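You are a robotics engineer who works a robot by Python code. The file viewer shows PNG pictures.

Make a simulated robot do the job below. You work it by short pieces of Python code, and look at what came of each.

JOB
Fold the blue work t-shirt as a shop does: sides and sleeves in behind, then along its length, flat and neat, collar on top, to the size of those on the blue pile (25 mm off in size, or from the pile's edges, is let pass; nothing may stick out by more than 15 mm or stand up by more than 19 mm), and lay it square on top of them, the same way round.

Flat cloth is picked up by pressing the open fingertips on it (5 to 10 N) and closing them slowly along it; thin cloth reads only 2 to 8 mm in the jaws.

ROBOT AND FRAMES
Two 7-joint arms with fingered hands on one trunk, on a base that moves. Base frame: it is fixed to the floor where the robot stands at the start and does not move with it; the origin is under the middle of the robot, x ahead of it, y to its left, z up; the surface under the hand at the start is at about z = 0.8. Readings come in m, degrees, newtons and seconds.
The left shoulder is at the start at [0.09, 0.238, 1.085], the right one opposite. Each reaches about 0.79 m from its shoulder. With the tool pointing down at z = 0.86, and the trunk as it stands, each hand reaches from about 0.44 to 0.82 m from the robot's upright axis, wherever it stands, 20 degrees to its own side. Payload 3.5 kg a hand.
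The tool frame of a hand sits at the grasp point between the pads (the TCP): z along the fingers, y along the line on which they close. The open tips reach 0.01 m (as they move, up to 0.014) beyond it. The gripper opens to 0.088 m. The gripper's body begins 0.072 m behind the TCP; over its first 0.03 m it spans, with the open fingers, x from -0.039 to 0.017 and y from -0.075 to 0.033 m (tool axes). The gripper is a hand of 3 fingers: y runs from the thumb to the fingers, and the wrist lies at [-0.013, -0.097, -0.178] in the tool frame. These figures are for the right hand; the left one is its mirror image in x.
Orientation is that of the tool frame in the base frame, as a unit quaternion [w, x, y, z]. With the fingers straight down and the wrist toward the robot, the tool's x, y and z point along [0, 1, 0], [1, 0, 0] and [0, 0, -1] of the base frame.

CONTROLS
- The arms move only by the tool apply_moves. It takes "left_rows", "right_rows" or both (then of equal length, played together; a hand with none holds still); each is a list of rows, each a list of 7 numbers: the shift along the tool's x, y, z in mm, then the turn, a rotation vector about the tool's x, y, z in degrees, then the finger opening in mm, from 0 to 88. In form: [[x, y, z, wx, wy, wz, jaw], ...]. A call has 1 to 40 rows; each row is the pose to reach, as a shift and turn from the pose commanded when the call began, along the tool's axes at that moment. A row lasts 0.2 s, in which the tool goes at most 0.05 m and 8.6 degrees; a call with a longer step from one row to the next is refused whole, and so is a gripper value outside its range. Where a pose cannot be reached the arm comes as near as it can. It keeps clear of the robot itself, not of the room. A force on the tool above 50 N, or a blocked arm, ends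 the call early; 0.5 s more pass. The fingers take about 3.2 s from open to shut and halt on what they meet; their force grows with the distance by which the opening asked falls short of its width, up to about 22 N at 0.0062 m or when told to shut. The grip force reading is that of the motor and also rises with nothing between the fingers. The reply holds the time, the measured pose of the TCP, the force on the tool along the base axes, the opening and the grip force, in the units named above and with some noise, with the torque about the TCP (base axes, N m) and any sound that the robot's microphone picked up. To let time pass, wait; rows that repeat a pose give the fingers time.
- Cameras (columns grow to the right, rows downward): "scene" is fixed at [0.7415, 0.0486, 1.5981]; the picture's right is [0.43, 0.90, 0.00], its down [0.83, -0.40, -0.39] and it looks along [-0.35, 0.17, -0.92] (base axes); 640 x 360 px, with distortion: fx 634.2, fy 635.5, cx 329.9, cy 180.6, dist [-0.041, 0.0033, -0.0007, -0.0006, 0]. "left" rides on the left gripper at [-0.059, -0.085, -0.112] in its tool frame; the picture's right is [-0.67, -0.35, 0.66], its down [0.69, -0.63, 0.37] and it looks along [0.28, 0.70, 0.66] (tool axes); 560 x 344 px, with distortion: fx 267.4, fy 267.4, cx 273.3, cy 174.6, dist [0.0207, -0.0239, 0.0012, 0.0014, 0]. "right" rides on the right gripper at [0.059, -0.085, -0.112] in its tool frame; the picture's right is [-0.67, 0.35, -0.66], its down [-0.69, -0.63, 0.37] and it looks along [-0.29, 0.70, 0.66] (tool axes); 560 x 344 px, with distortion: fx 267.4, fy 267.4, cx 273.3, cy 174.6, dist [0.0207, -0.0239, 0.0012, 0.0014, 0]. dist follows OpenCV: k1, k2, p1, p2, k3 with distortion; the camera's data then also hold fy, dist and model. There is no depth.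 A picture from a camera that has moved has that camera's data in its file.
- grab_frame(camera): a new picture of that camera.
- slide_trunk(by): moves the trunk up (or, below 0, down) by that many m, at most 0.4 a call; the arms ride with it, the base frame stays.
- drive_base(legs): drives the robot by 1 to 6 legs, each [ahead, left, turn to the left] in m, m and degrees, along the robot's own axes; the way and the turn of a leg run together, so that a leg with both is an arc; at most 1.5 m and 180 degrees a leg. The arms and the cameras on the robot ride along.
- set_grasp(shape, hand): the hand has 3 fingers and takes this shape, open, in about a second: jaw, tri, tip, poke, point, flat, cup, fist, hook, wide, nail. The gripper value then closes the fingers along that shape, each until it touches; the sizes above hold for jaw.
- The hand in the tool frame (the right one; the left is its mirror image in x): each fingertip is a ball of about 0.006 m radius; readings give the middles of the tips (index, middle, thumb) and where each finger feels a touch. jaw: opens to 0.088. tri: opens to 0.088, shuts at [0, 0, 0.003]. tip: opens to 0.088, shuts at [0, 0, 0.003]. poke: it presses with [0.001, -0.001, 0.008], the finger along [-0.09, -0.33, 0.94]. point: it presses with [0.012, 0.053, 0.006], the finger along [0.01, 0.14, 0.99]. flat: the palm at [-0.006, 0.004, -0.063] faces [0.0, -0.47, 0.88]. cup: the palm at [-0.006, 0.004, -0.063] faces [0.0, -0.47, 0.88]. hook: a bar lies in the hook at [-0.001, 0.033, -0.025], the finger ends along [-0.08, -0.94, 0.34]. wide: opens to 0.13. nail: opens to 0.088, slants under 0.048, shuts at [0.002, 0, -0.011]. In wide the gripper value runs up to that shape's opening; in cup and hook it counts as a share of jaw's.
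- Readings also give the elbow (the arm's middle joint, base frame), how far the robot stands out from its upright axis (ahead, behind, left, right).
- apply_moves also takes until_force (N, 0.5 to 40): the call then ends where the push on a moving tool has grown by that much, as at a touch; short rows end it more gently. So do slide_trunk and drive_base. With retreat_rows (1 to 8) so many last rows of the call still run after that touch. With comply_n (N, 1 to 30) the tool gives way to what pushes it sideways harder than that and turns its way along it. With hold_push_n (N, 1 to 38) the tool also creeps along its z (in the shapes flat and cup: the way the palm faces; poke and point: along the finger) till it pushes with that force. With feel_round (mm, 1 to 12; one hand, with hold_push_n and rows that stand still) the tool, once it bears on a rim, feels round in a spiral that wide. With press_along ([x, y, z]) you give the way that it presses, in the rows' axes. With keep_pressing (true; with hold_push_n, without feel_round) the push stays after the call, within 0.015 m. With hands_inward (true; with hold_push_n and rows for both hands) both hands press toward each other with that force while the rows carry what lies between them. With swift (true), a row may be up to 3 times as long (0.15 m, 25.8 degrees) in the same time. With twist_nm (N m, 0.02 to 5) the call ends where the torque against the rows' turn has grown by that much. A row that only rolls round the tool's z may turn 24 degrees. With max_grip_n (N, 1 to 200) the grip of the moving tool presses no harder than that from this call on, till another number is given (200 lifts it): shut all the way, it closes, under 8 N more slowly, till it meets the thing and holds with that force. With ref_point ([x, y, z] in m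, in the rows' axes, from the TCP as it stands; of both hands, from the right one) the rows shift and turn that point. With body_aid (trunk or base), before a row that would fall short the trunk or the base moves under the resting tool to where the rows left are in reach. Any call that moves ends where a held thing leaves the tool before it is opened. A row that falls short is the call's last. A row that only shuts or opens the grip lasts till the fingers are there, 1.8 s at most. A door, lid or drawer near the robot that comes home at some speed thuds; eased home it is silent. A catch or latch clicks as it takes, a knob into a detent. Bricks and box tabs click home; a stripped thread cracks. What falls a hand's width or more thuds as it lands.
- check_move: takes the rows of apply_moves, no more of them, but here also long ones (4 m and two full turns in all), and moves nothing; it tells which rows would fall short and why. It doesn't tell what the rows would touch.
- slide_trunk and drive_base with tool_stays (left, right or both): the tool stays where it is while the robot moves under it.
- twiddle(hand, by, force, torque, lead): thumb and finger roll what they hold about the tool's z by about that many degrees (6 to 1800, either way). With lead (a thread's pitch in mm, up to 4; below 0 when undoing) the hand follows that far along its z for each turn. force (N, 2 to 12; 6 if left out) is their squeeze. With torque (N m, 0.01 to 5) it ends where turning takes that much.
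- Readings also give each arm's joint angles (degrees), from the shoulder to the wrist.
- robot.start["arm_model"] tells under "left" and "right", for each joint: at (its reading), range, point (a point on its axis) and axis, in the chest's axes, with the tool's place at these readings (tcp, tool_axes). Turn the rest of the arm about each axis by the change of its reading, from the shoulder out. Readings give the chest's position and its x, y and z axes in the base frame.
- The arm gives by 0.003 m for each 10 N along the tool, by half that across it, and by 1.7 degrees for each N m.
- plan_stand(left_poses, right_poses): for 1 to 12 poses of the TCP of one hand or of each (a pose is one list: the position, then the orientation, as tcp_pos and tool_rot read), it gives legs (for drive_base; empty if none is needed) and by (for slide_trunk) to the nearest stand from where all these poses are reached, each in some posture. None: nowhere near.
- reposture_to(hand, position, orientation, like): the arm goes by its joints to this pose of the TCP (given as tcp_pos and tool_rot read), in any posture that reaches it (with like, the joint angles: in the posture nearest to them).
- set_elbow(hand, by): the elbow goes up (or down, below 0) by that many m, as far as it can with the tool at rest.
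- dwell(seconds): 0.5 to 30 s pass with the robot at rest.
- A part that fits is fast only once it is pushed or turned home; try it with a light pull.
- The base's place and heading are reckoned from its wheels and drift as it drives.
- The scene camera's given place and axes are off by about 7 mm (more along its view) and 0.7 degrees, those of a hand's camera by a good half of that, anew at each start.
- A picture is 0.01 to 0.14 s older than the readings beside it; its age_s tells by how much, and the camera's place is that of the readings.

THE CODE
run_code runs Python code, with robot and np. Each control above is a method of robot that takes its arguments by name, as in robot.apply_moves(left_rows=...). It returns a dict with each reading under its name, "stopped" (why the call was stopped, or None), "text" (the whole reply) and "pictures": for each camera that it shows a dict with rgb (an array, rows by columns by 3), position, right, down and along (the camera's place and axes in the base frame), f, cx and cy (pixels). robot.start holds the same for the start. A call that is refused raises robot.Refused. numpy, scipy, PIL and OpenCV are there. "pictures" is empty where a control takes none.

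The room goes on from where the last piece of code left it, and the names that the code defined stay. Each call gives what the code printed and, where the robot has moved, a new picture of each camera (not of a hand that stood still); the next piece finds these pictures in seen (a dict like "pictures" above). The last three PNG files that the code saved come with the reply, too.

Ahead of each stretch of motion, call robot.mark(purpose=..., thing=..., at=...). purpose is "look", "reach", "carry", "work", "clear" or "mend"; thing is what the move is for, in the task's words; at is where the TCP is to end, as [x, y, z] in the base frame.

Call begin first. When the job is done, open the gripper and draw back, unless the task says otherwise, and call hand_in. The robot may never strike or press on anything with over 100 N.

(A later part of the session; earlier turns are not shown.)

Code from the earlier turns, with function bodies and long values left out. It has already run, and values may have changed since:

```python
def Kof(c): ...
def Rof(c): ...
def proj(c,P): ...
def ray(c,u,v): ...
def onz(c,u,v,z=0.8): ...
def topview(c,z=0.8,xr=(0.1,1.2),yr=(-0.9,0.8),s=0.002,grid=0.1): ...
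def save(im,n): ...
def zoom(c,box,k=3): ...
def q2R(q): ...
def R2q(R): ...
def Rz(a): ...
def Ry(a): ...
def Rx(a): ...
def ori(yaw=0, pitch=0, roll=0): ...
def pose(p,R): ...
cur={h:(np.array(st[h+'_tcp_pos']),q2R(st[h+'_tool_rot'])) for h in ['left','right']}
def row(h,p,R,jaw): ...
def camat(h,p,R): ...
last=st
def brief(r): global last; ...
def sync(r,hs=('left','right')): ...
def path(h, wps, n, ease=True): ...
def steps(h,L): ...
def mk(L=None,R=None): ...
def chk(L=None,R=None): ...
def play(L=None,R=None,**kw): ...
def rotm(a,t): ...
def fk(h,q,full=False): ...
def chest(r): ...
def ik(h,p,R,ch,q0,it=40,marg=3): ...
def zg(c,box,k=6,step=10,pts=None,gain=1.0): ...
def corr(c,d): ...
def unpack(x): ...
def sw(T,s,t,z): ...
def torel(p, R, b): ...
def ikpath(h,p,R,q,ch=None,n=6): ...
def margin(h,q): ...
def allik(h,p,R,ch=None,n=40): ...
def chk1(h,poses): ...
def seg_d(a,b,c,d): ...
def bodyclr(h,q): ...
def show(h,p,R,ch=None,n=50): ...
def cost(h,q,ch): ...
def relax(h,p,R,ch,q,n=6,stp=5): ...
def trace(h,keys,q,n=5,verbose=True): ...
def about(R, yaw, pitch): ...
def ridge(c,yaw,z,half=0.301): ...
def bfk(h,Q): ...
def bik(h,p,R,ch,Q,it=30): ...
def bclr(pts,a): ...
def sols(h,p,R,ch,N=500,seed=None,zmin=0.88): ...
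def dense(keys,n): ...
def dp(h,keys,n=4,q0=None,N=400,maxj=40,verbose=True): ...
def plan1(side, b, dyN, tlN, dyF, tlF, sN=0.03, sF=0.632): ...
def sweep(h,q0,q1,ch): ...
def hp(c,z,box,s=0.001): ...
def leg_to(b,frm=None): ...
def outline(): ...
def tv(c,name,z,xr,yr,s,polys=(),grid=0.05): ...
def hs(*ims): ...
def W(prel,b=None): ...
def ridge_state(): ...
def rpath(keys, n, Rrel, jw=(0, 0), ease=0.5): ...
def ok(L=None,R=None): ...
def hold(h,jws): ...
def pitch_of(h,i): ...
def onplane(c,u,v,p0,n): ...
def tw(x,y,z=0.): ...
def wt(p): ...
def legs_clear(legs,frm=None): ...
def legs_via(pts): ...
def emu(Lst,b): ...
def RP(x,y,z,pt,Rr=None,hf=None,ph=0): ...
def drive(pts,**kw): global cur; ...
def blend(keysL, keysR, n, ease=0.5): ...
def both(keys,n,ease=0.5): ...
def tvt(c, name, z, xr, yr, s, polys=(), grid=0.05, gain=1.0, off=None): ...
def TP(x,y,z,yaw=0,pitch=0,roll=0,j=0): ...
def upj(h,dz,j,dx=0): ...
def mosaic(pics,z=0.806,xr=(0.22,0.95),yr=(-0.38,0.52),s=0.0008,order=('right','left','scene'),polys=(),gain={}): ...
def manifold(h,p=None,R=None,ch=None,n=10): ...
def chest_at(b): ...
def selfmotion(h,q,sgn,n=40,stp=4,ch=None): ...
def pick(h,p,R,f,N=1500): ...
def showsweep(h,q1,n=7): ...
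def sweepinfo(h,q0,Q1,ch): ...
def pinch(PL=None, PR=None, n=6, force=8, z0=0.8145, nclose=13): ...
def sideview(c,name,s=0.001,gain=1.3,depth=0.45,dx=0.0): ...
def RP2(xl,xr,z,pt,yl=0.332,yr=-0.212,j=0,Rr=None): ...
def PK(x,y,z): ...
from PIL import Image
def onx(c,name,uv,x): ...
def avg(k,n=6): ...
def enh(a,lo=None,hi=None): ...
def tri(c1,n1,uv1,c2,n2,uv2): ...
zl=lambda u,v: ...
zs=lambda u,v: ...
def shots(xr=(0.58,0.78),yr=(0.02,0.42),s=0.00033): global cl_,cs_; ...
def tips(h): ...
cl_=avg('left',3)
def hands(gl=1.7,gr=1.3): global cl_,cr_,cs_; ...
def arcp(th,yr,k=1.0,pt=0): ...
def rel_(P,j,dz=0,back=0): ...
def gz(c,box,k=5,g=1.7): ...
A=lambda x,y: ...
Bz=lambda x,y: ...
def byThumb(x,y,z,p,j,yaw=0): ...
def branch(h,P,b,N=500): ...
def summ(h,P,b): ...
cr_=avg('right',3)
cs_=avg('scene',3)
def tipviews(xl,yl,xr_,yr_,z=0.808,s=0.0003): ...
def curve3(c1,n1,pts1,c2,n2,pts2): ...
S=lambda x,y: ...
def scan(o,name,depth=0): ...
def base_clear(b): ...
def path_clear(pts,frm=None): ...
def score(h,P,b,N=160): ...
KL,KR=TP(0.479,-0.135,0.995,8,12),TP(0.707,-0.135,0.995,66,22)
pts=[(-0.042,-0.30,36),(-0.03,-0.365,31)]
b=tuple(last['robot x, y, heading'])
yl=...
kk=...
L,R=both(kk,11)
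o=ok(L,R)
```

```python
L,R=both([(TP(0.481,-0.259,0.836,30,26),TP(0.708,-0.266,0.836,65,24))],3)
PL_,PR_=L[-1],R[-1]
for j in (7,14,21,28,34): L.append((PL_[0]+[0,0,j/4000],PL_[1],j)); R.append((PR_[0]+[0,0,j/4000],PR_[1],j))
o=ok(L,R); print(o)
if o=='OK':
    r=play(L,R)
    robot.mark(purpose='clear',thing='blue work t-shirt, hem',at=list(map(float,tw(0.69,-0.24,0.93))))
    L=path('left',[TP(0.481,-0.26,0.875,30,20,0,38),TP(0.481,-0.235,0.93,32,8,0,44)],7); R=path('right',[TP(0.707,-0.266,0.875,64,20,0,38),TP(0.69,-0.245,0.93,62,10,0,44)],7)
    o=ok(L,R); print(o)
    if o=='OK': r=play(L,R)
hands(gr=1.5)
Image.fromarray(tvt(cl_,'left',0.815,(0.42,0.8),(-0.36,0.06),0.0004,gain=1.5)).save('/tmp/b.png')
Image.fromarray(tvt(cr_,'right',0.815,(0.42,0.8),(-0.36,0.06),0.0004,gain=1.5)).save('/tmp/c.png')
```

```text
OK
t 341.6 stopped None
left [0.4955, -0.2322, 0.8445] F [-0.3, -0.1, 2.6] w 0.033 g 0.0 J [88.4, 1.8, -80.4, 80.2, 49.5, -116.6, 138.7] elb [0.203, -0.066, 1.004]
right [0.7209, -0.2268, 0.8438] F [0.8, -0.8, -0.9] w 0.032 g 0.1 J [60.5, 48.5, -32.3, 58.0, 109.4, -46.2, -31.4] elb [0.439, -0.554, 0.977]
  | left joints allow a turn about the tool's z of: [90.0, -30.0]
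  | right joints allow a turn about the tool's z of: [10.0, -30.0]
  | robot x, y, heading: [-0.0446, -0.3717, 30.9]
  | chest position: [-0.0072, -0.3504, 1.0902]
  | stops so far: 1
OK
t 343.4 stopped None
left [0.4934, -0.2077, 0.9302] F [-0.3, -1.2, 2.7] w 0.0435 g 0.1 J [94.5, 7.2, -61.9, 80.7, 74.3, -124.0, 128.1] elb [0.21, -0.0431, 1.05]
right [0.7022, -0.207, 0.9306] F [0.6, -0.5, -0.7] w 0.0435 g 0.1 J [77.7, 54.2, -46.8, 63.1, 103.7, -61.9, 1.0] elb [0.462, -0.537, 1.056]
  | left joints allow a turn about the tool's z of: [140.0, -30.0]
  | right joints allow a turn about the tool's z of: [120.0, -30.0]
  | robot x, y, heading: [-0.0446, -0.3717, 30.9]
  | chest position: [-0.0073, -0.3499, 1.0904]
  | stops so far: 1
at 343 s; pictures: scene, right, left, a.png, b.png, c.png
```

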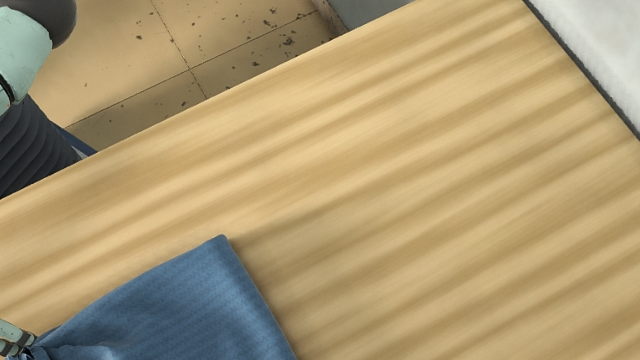

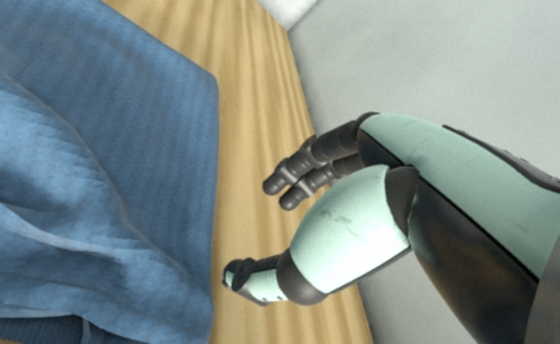

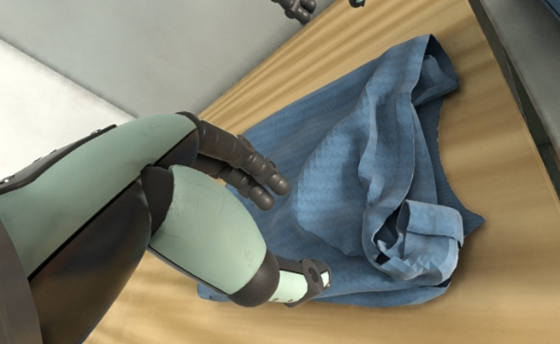

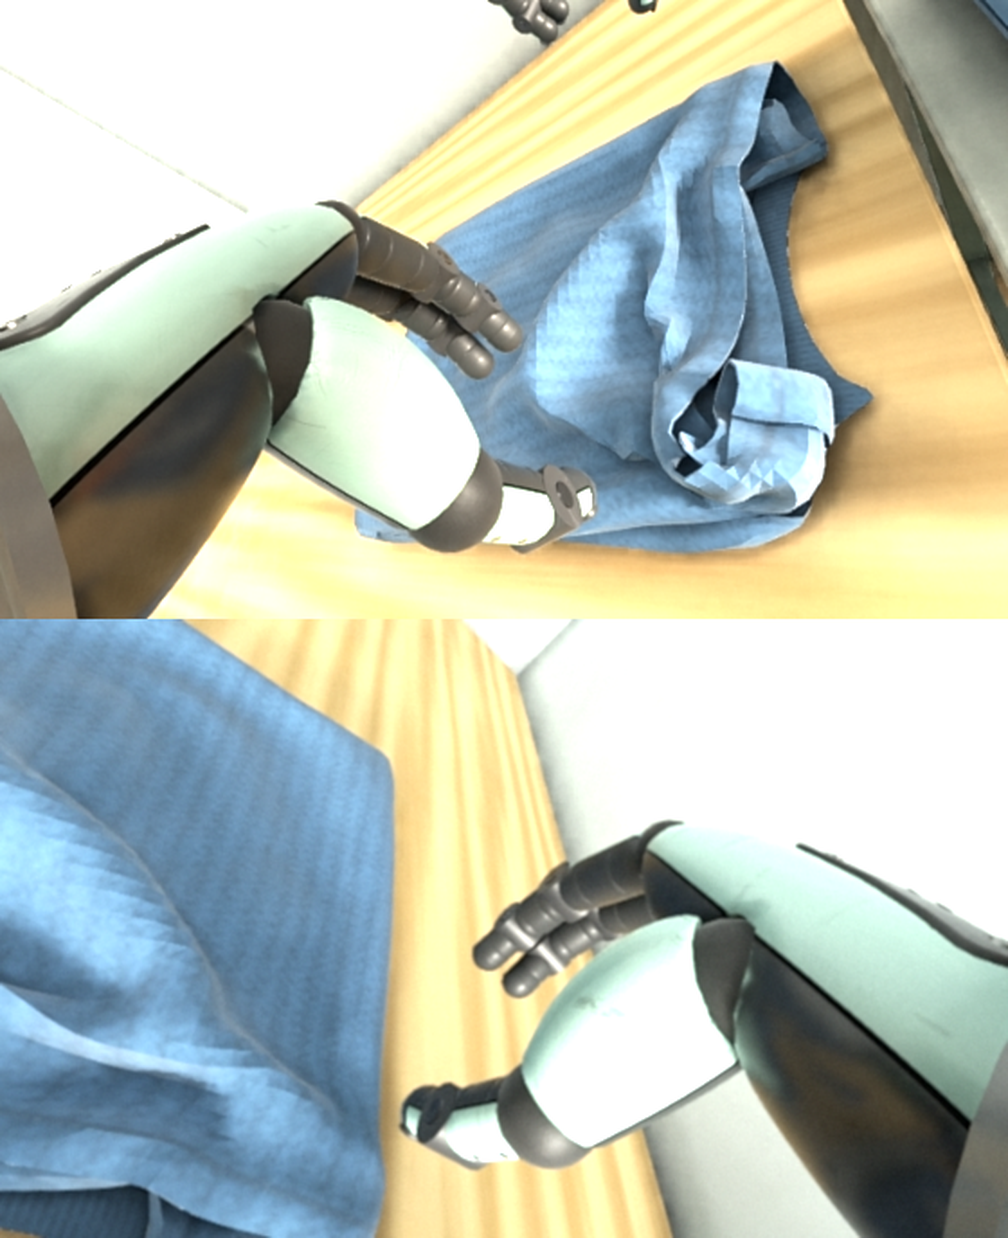

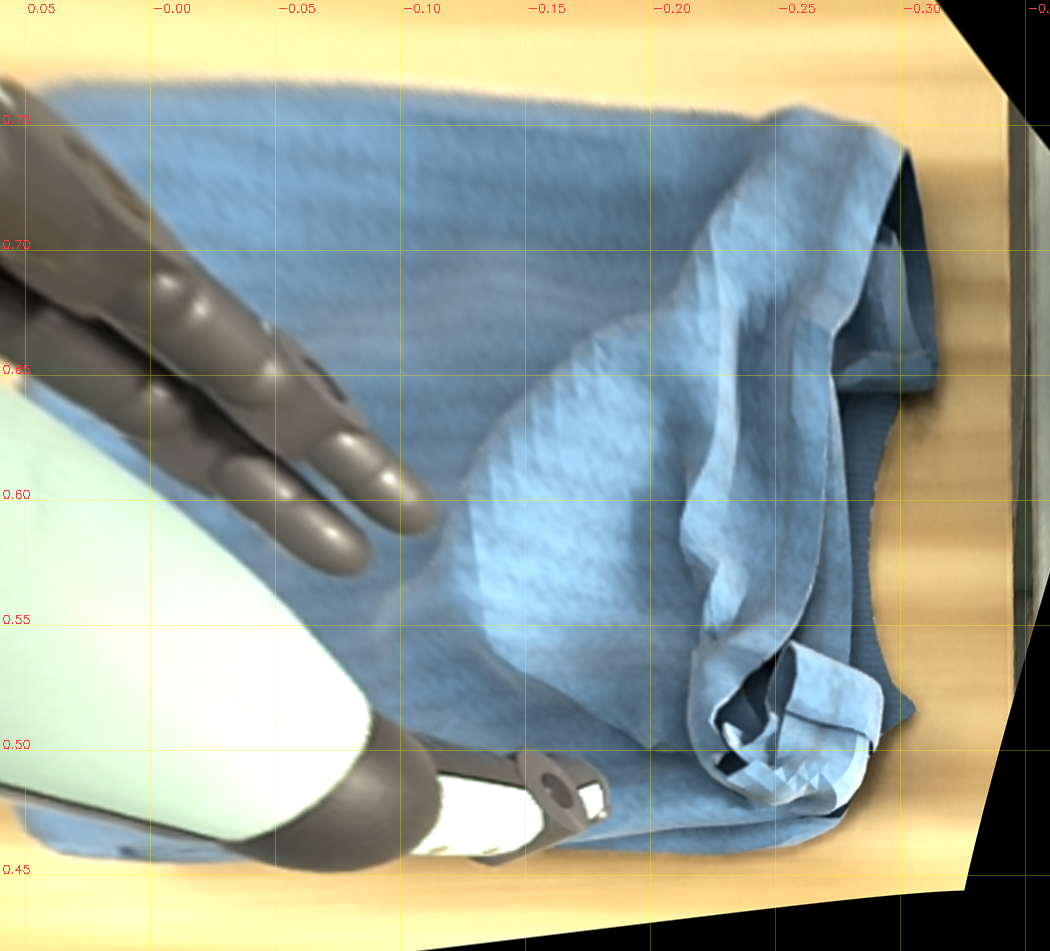

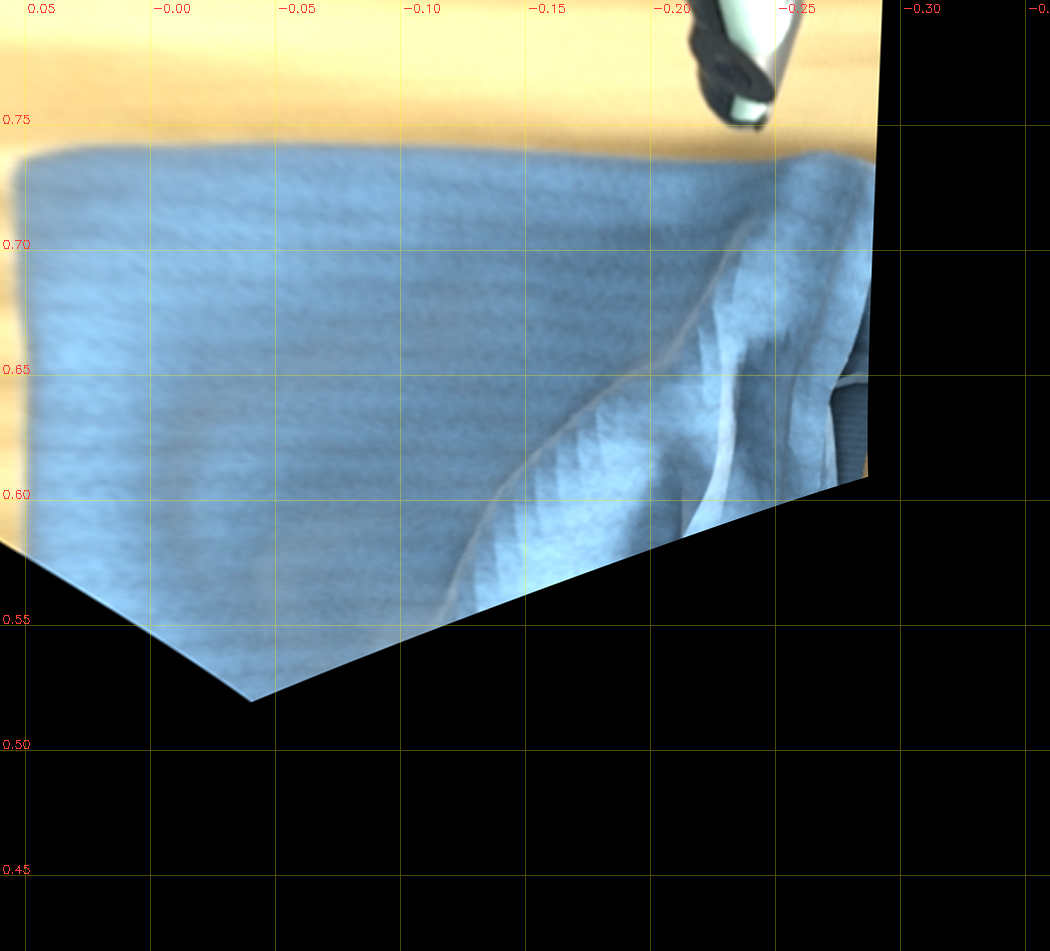

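```python
cl_=avg('left',6); cs_=avg('scene',6); clA=cl_
Image.fromarray(gz(cl_,(330,150,500,310),6.5,1.6)).save('/tmp/a.png')
Image.fromarray(gz(cs_,(0,300,120,360),9,1.5)).save('/tmp/b.png')
```

```text
at 343 s; pictures: a.png, b.png
```

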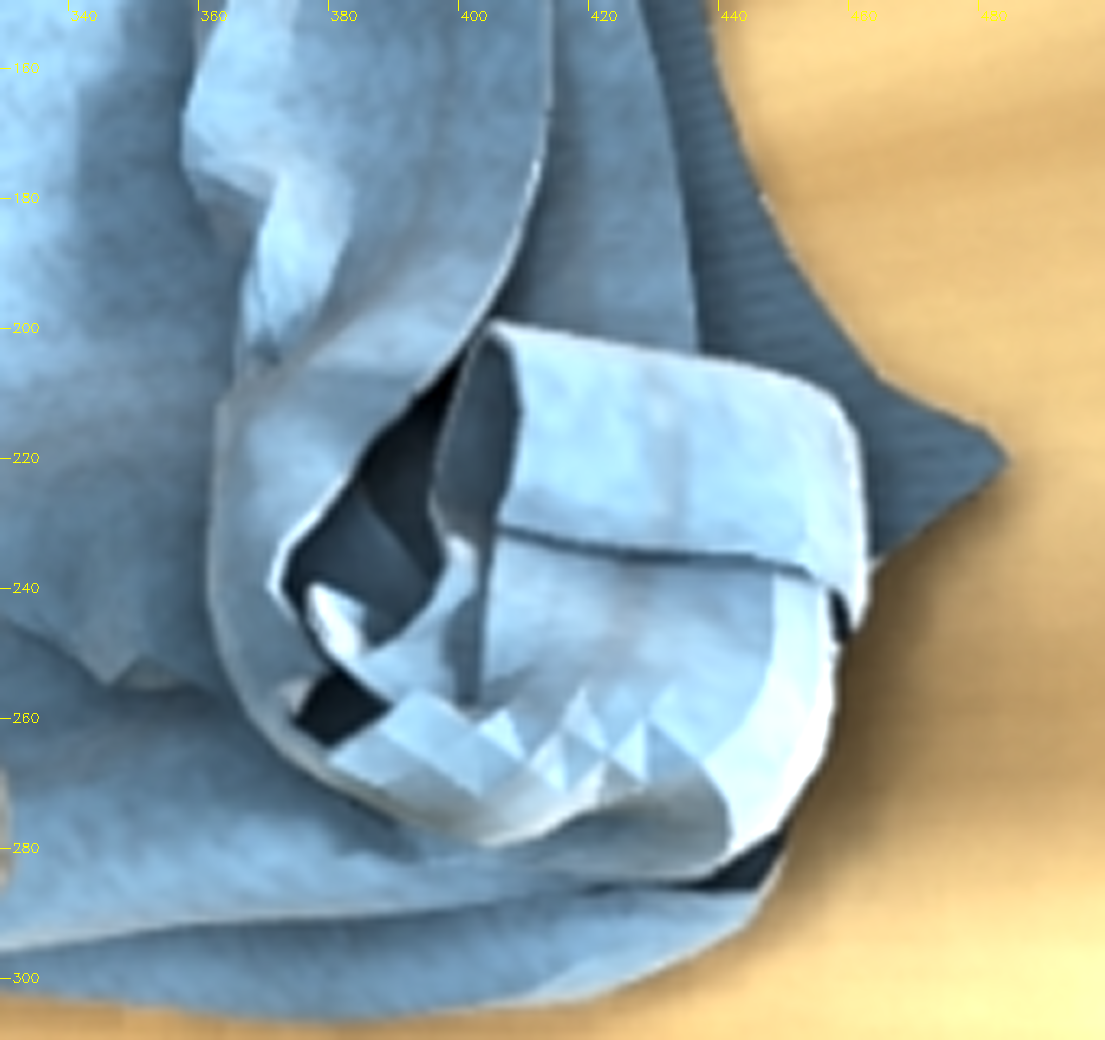

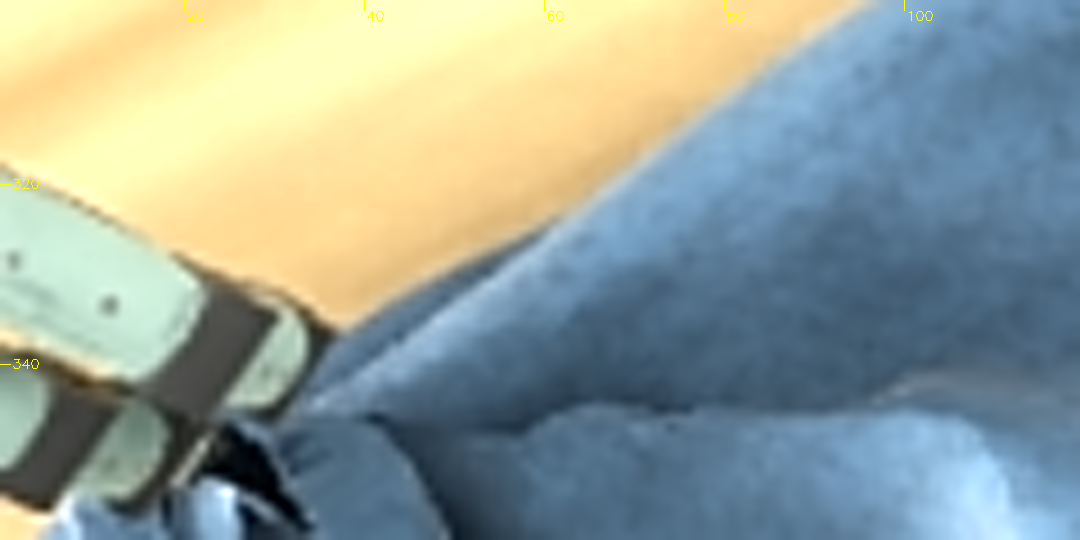

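```python
robot.mark(purpose='mend',thing='blue work t-shirt, turned-up near hem corner',at=list(map(float,tw(0.478,-0.24,0.84))))
L=path('left',[TP(0.472,-0.238,0.885,14,4,0,40)],5); o=ok(L,None); print(o)
if o=='OK': r=play(L,None)
clB=avg('left',6)
Image.fromarray(gz(clB,(270,140,470,320),5.5,1.6)).save('/tmp/a.png')
```

```text
OK
t 344.9 stopped None
left [0.4845, -0.2117, 0.8848] F [-0.6, -0.8, 2.2] w 0.0394 g 0.1 J [87.9, 12.4, -63.6, 86.5, 66.9, -104.7, 104.9] elb [0.193, -0.011, 1.022]
right [0.7019, -0.2072, 0.9301] F [1.1, -0.8, -0.7] w 0.0435 g 0.1 J [77.6, 54.3, -46.8, 63.3, 103.7, -61.9, 1.0] elb [0.461, -0.537, 1.056]
  | left joints allow a turn about the tool's z of: [120.0, -60.0]
  | robot x, y, heading: [-0.0446, -0.3717, 30.9]
  | chest position: [-0.0072, -0.35, 1.0904]
  | stops so far: 1
at 345 s; pictures: scene, left, a.png
```

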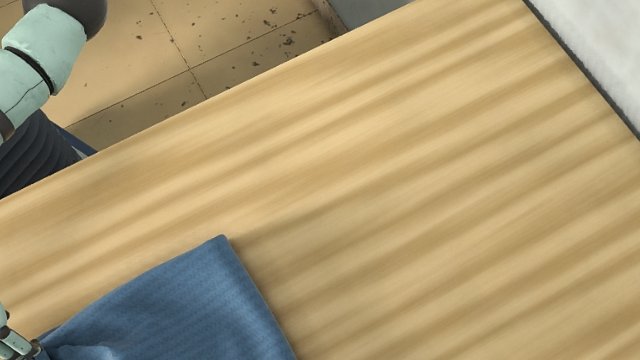

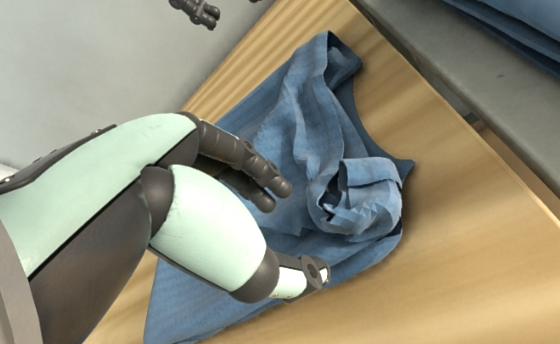

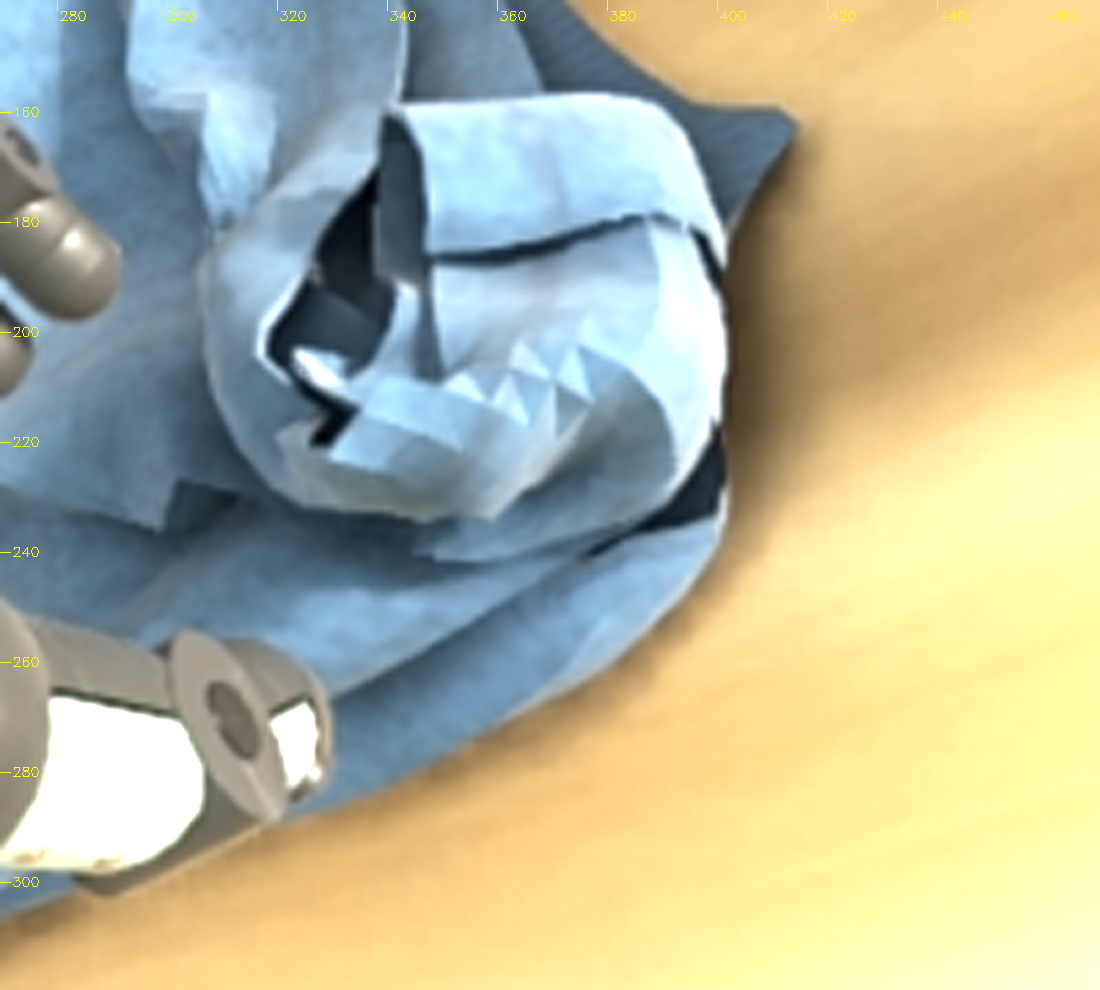

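```python
A=lambda x,y:(330+x/6.5-0.5,150+y/6.5-0.5); Bz=lambda x,y:(270+x/5.5-0.5,140+y/5.5-0.5)
for nm,a,b in [('flap end',(492,322),(395,103)),('seam at hem',(503,527),(432,258)),('corner gap',(328,745),(320,445)),('gap top',(388,707),(358,408)),('front kink',(272,580),(262,350)),('wall low',(485,845),(485,517)),('seam crease',(838,605),(700,232)),('neck pt',(1008,460),(797,125)),('gap below',(690,888),(578,558)),('swag',(107,683),(163,528)),('inner',(312,588),(297,352))]:
    print(nm,tri(clA,'left',A(*a),clB,'left',Bz(*b)))
```

```text
flap end (array([ 0.5288, -0.2662,  0.8429]), np.float64(0.0001))
seam at hem (array([ 0.5054, -0.2632,  0.8405]), np.float64(0.0016))
corner gap (array([ 0.477 , -0.2513,  0.8605]), np.float64(0.0023))
gap top (array([ 0.4821, -0.2549,  0.8552]), np.float64(0.003))
front kink (array([ 0.4976, -0.2427,  0.8526]), np.float64(0.0011))
wall low (array([ 0.4729, -0.2568,  0.8373]), np.float64(0.0015))
seam crease (array([ 0.4973, -0.2907,  0.8296]), np.float64(0.0014))
neck pt (array([ 0.5206, -0.304 ,  0.8041]), np.float64(0.0014))
gap below (array([ 0.472 , -0.2648,  0.8199]), np.float64(0.012))
swag (array([ 0.4946, -0.2093,  0.8323]), np.float64(0.0009))
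inner (array([ 0.498, -0.245,  0.848]), np.float64(0.0012))
at 345 s; pictures: none, as the robot has not moved
```

```python
L=path('left',[TP(0.473,-0.243,0.865,8,2,-20,36),TP(0.476,-0.256,0.845,6,0,-32,34)],6)
L+=[TP(0.476+0.005*(1-j/34),-0.256,0.845,6,0,-32,j) for j in (28,22,16,10,5,0,0)]
o=ok(L,None); print(o)
Lb=[TP(0.48,-0.275,0.872,4,3,-20),TP(0.479,-0.303,0.865,2,5,-5),TP(0.478,-0.318,0.836,0,8,8)]
print(ok(path('left',[L[-1]]+Lb,30),None))
if o=='OK': r=play(L,None)
clB=avg('left',3)
Image.fromarray(gz(clB,(220,120,460,330),4.5,1.6)).save('/tmp/a.png')
```

```text
OK
OK
t 349.5 stopped None
left [0.4947, -0.2284, 0.8452] F [0.1, -2.8, 2.6] w 0.0044 g 22.0 J [72.1, 17.7, -55.1, 85.4, 62.9, -64.8, 81.7] elb [0.146, 0.023, 0.953]
right [0.7019, -0.2071, 0.9302] F [1.2, -0.7, -0.8] w 0.0435 g 0.1 J [77.6, 54.3, -46.7, 63.2, 103.7, -61.8, 1.0] elb [0.461, -0.537, 1.056]
  | left joints allow a turn about the tool's z of: [90.0, -90.0]
  | robot x, y, heading: [-0.0446, -0.3717, 30.9]
  | chest position: [-0.0074, -0.3497, 1.0904]
  | stops so far: 1
at 350 s; pictures: scene, left, a.png
```

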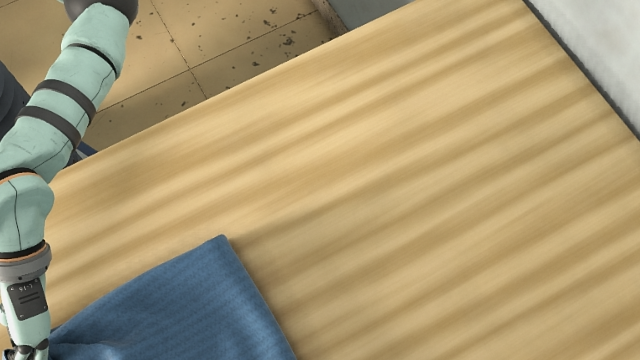

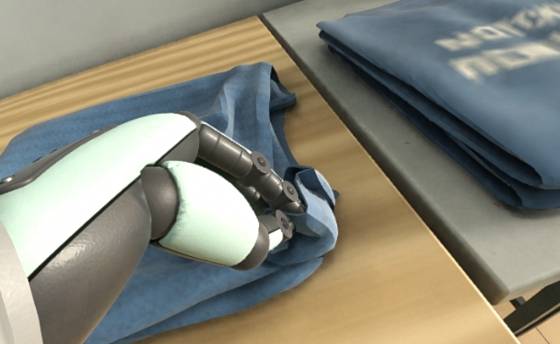

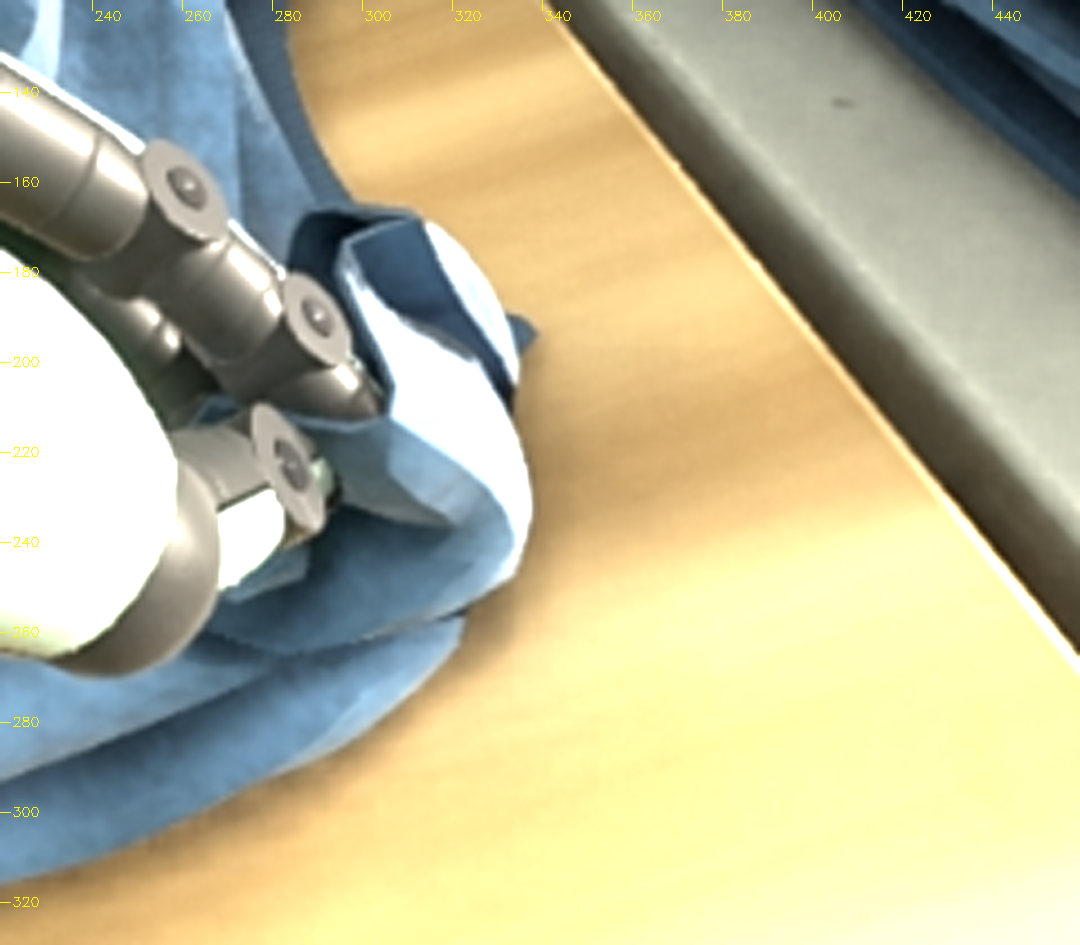

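```python
Lb=[TP(0.477,-0.272,0.870,4,3,-20),TP(0.471,-0.297,0.864,2,5,-3),TP(0.467,-0.311,0.840,0,8,14)]
L=path('left',Lb,10); o=ok(L,None); print(o)
if o=='OK': r=play(L,None)
hands()
Image.fromarray(tvt(cs_,'scene',0.812,(0.35,0.75),(-0.35,0.15),0.0005,gain=1.3)).save('/tmp/b.png')
```

```text
OK
t 352.2 stopped None
left [0.4842, -0.285, 0.8397] F [0.4, 1.6, 2.8] w 0.0014 g 22.1 J [89.4, -0.7, -72.9, 77.5, 56.5, -101.6, 96.6] elb [0.208, -0.08, 1.009]
right [0.7019, -0.2071, 0.9302] F [1.1, -0.8, -1.0] w 0.0435 g 0.1 J [77.7, 54.4, -46.8, 63.4, 103.7, -61.9, 1.2] elb [0.462, -0.537, 1.056]
  | left joints allow a turn about the tool's z of: [100.0, -30.0]
  | robot x, y, heading: [-0.0446, -0.3717, 30.9]
  | chest position: [-0.0069, -0.3502, 1.0896]
  | stops so far: 1
at 352 s; pictures: scene, left, a.png, b.png
```

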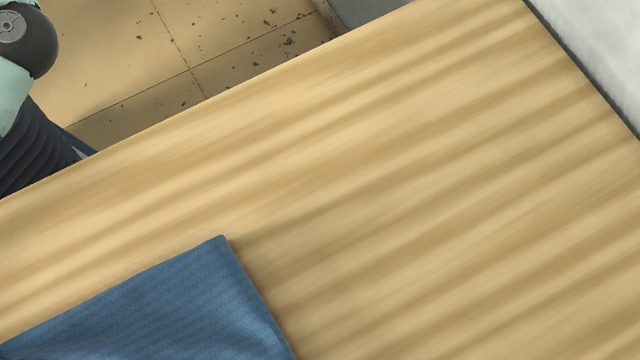

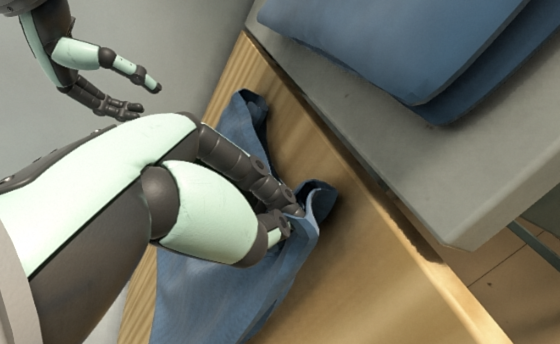

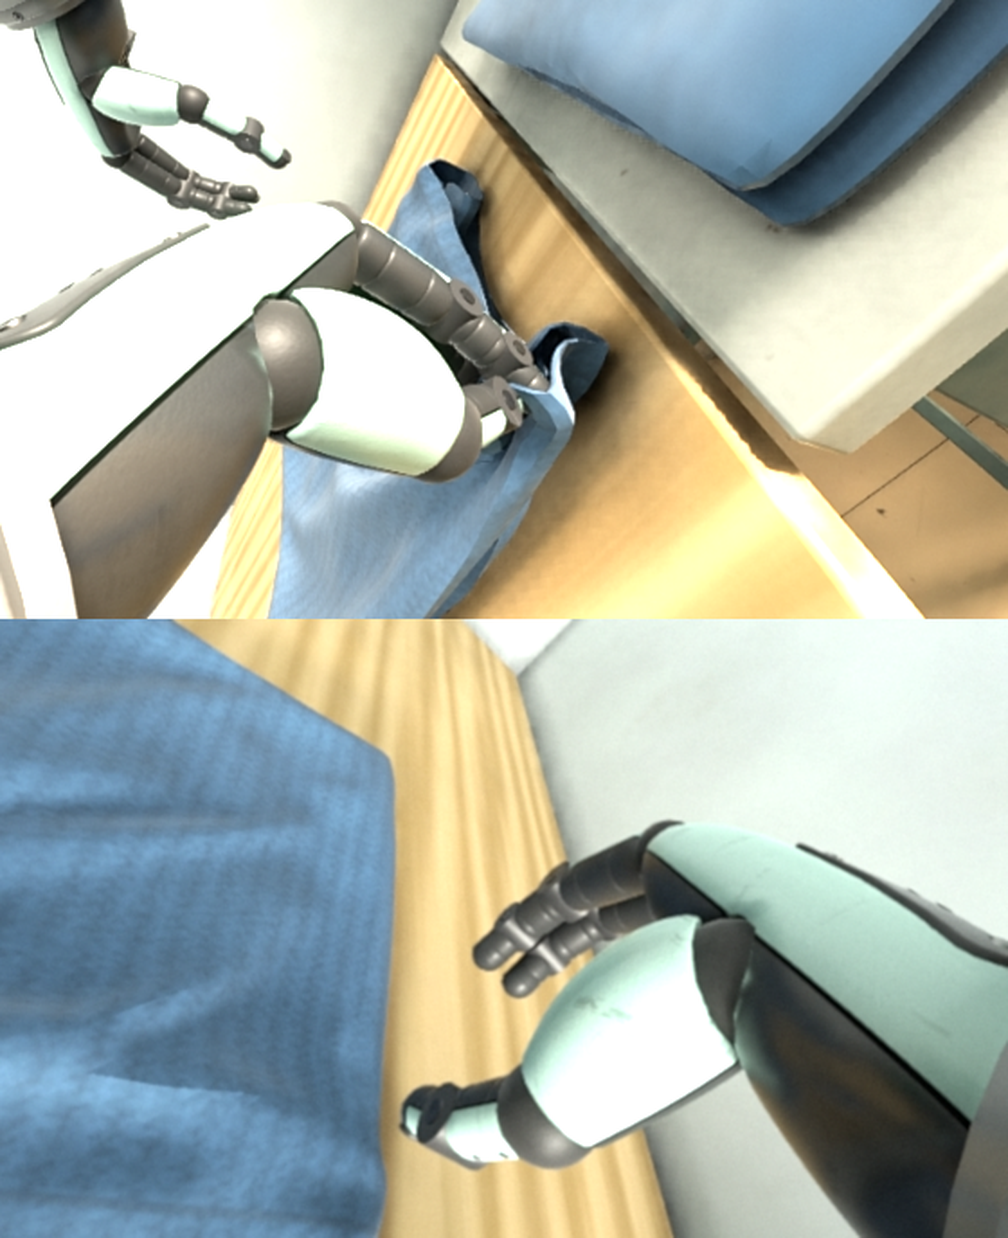

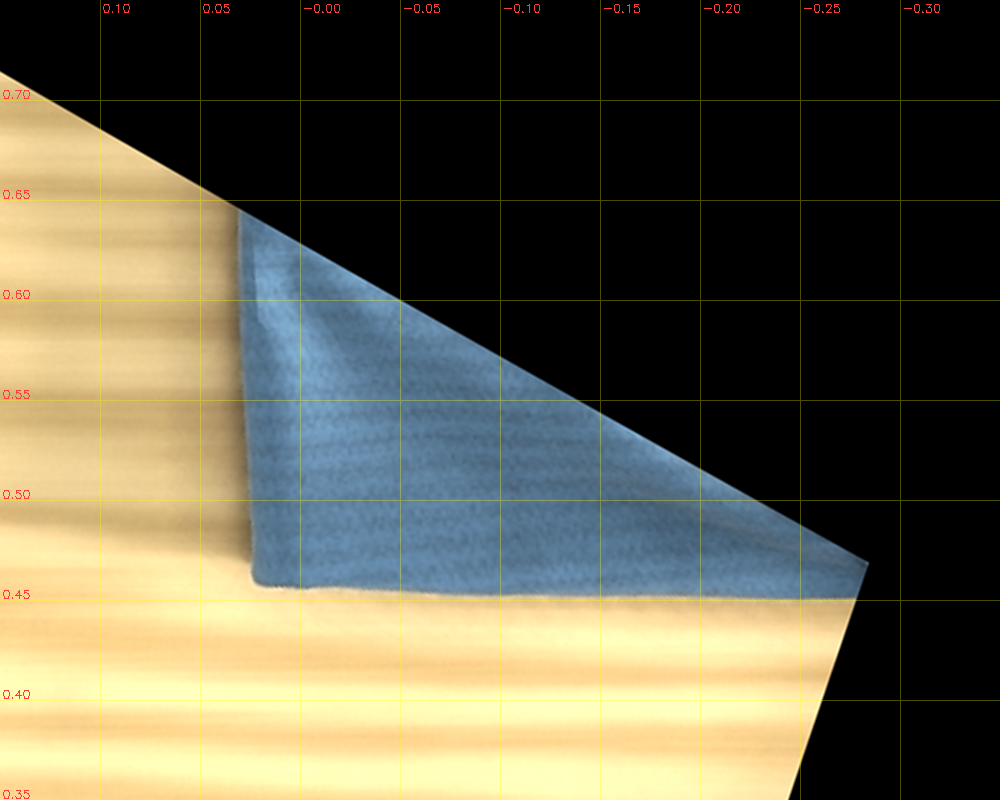

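```python
L=[TP(0.468,-0.313,0.833,0,8,16,0),TP(0.469,-0.315,0.828,0,8,18,5),TP(0.470,-0.316,0.828,0,8,18,11),TP(0.471,-0.318,0.830,0,8,18,17),TP(0.472,-0.322,0.836,0,8,18,22),TP(0.473,-0.325,0.848,0,7,16,26)]
o=ok(L,None); print(o)
if o=='OK':
    r=play(L,None)
    robot.mark(purpose='clear',thing='blue work t-shirt, near hem corner',at=list(map(float,tw(0.48,-0.22,0.95))))
    L=path('left',[TP(0.474,-0.315,0.885,2,5,8,32),TP(0.48,-0.22,0.95,18,2,0,44)],8); o=ok(L,None); print(o)
    if o=='OK': r=play(L,None)
hands()
Image.fromarray(tvt(cs_,'scene',0.812,(0.35,0.75),(-0.35,0.15),0.0005,gain=1.3)).save('/tmp/b.png')
Image.fromarray(tvt(cl_,'left',0.815,(0.42,0.8),(-0.36,0.06),0.0004,gain=1.5)).save('/tmp/c.png')
```

```text
OK
t 354.1 stopped None
left [0.4909, -0.2984, 0.8482] F [-1.4, 0.2, 1.9] w 0.0245 g 0.0 J [101.3, -2.8, -82.0, 71.6, 67.0, -96.2, 100.1] elb [0.221, -0.103, 1.06]
right [0.7019, -0.207, 0.9302] F [0.9, -0.6, -0.2] w 0.0435 g 0.0 J [77.8, 54.4, -46.8, 63.4, 103.7, -62.0, 1.2] elb [0.462, -0.537, 1.056]
  | left joints allow a turn about the tool's z of: [90.0, -10.0]
  | robot x, y, heading: [-0.0446, -0.3717, 30.9]
  | chest position: [-0.0068, -0.3502, 1.0895]
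  | stops so far: 1
OK
t 356.1 stopped None
left [0.4922, -0.1927, 0.9504] F [-1.5, -2.5, 3.4] w 0.0432 g 0.2 J [102.9, 18.3, -69.2, 83.6, 83.5, -102.2, 108.8] elb [0.2, -0.002, 1.107]
right [0.7017, -0.2072, 0.9301] F [0.9, -0.4, -0.3] w 0.0435 g 0.1 J [77.5, 54.3, -46.8, 63.2, 103.7, -61.8, 1.0] elb [0.461, -0.537, 1.056]
  | left joints allow a turn about the tool's z of: [110.0, -50.0]
  | robot x, y, heading: [-0.0446, -0.3717, 30.9]
  | chest position: [-0.0076, -0.3498, 1.0906]
  | stops so far: 1
at 356 s; pictures: scene, left, a.png, b.png, c.png
```

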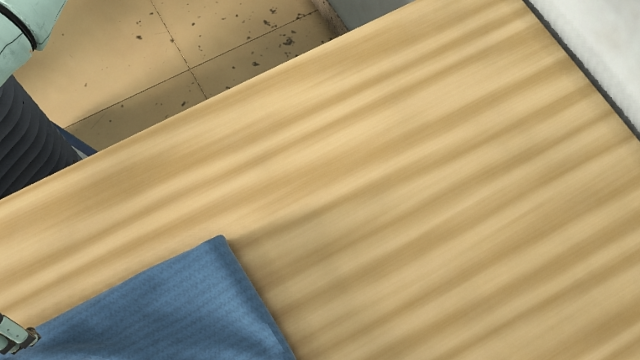

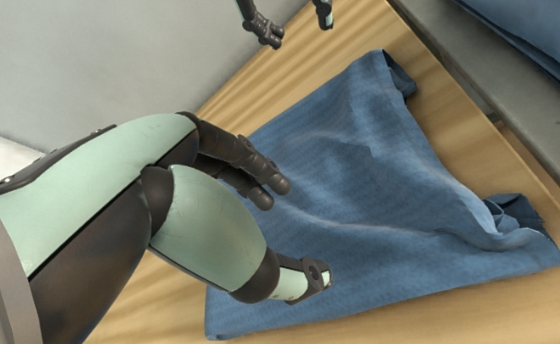

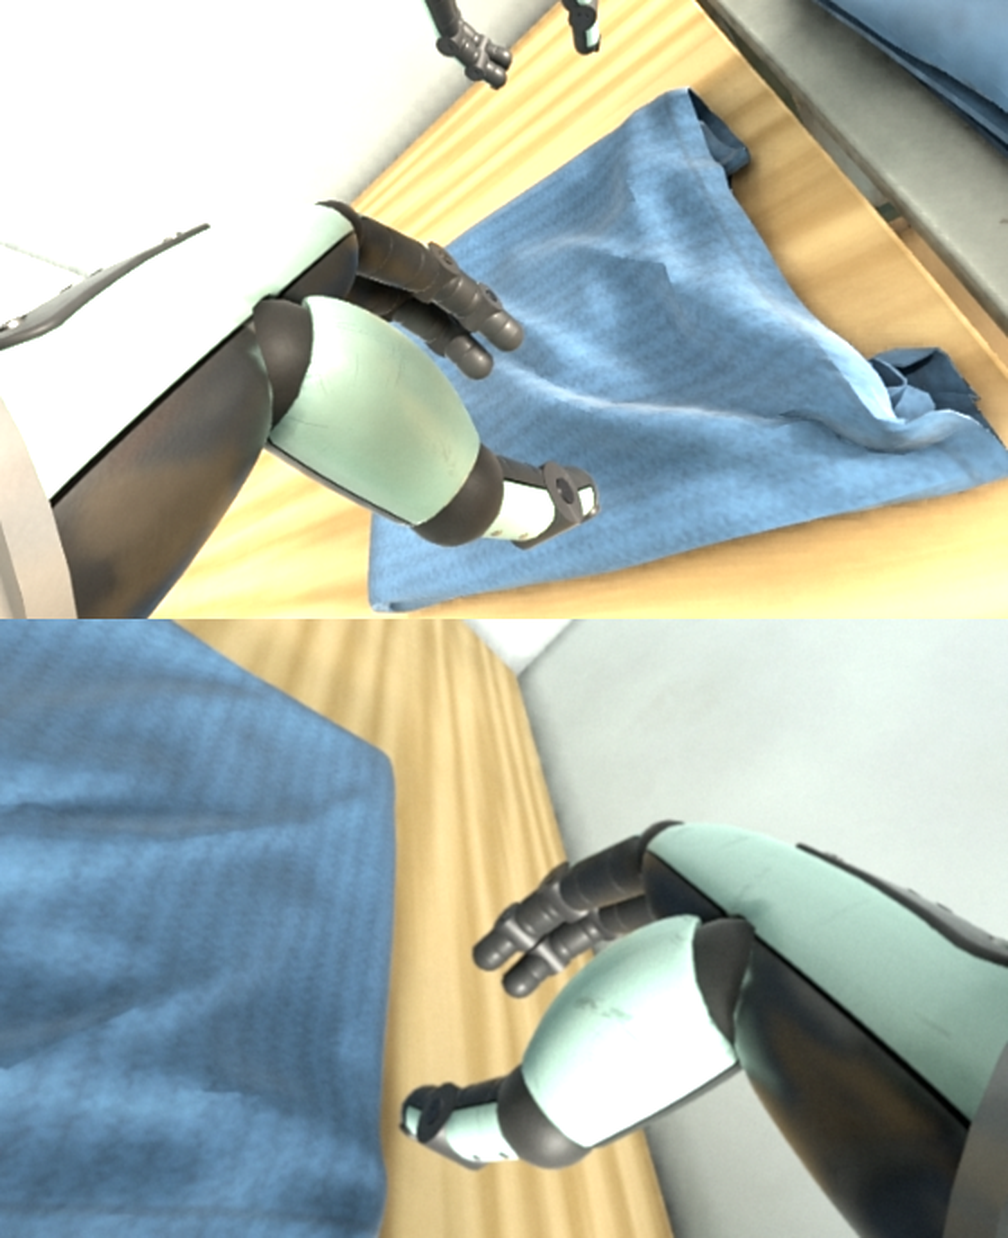

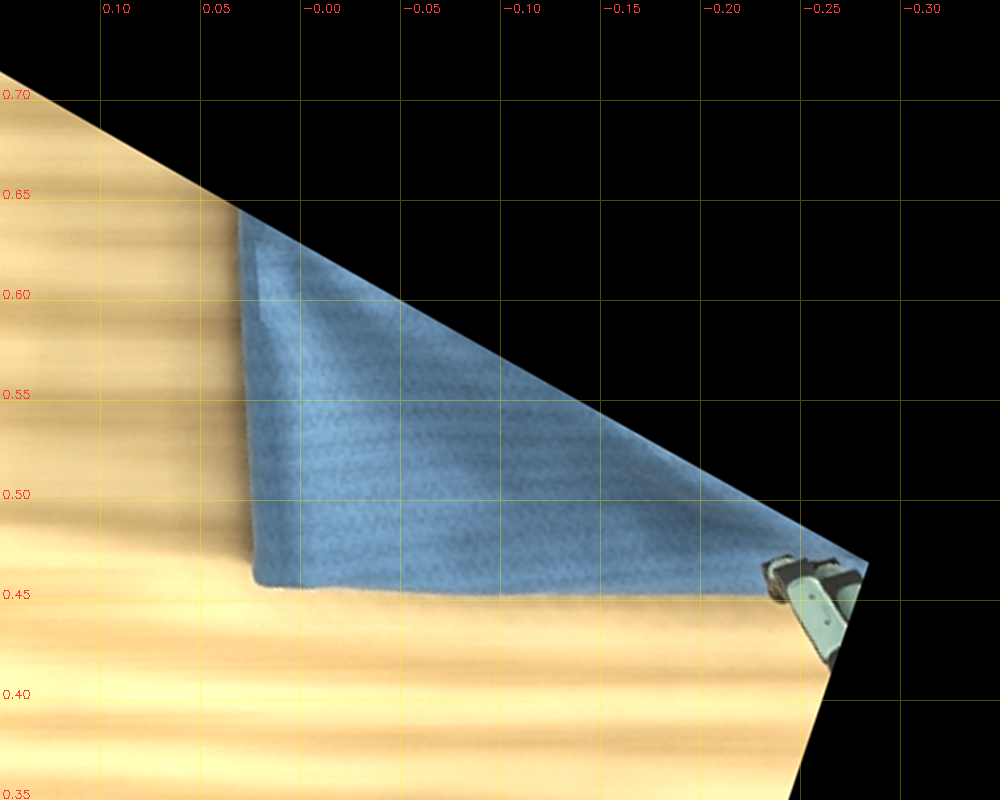

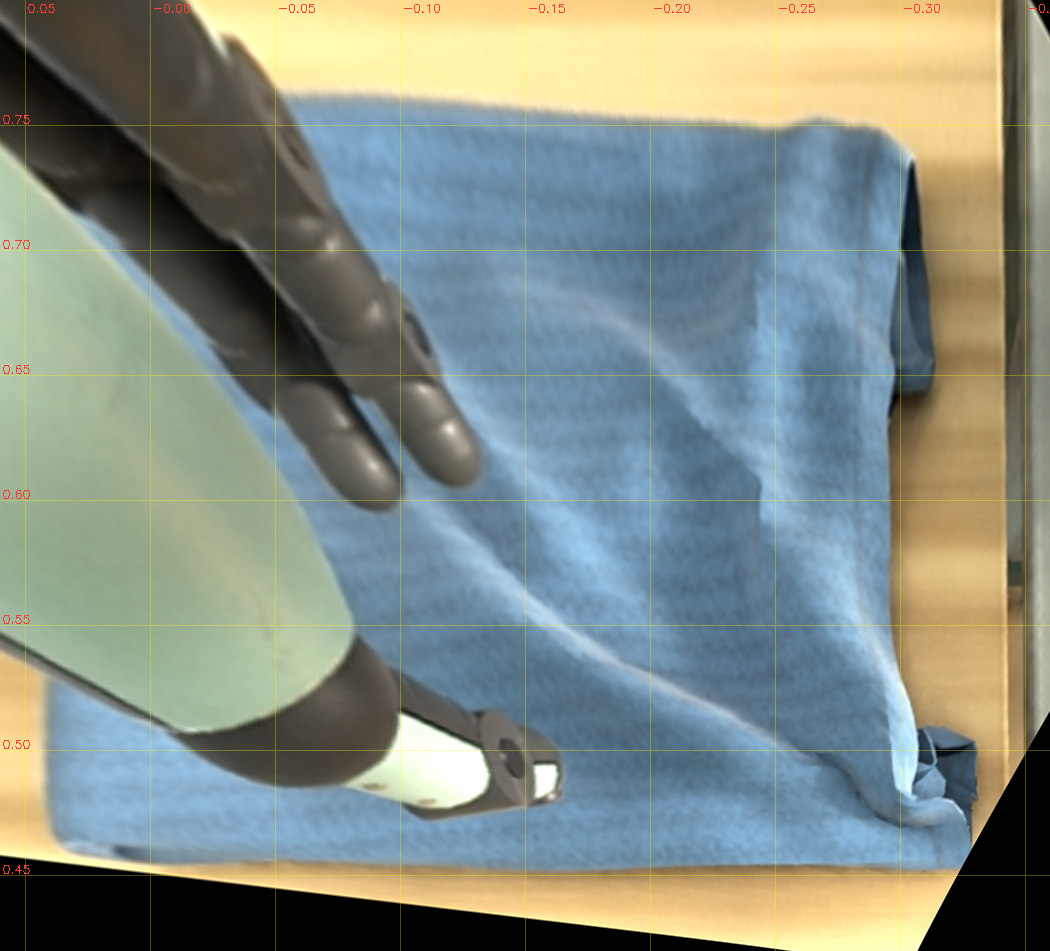

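```python
robot.mark(purpose='mend',thing='blue work t-shirt, fold set square',at=list(map(float,tw(0.465,-0.055,0.822))))
L=path('left',[TP(0.455,-0.11,0.90,8,18,0,40),byThumb(0.428,-0.055,0.826,34,36)],10); o=ok(L,None); print(o)
if o=='OK': r=play(L,None)
clA=avg('left',5)
Image.fromarray(np.clip(clA['rgb']*1.6,0,255).astype(np.uint8)).resize((1260,774),Image.LANCZOS).save('/tmp/a.png')
cs_=avg('scene',3)
Image.fromarray(tvt(cs_,'scene',0.812,(0.35,0.75),(-0.35,0.15),0.0005,gain=1.3,polys=tips('left'))).save('/tmp/b.png')
```

```text
OK
t 359.0 stopped None
left [0.4492, -0.0307, 0.8429] F [0.6, -3.0, 1.1] w 0.0357 g 0.1 J [68.0, 49.2, -71.1, 108.5, 10.5, -53.1, 96.4] elb [0.039, 0.14, 0.99]
right [0.7015, -0.2065, 0.9303] F [0.2, -0.6, -1.8] w 0.0435 g 0.1 J [77.6, 54.3, -46.7, 63.2, 103.8, -61.9, 1.0] elb [0.462, -0.537, 1.056]
  | left joints allow a turn about the tool's z of: [230.0, -120.0]
  | robot x, y, heading: [-0.0446, -0.3717, 30.9]
  | chest position: [-0.0078, -0.349, 1.0901]
  | stops so far: 1
at 359 s; pictures: scene, left, a.png, b.png
```

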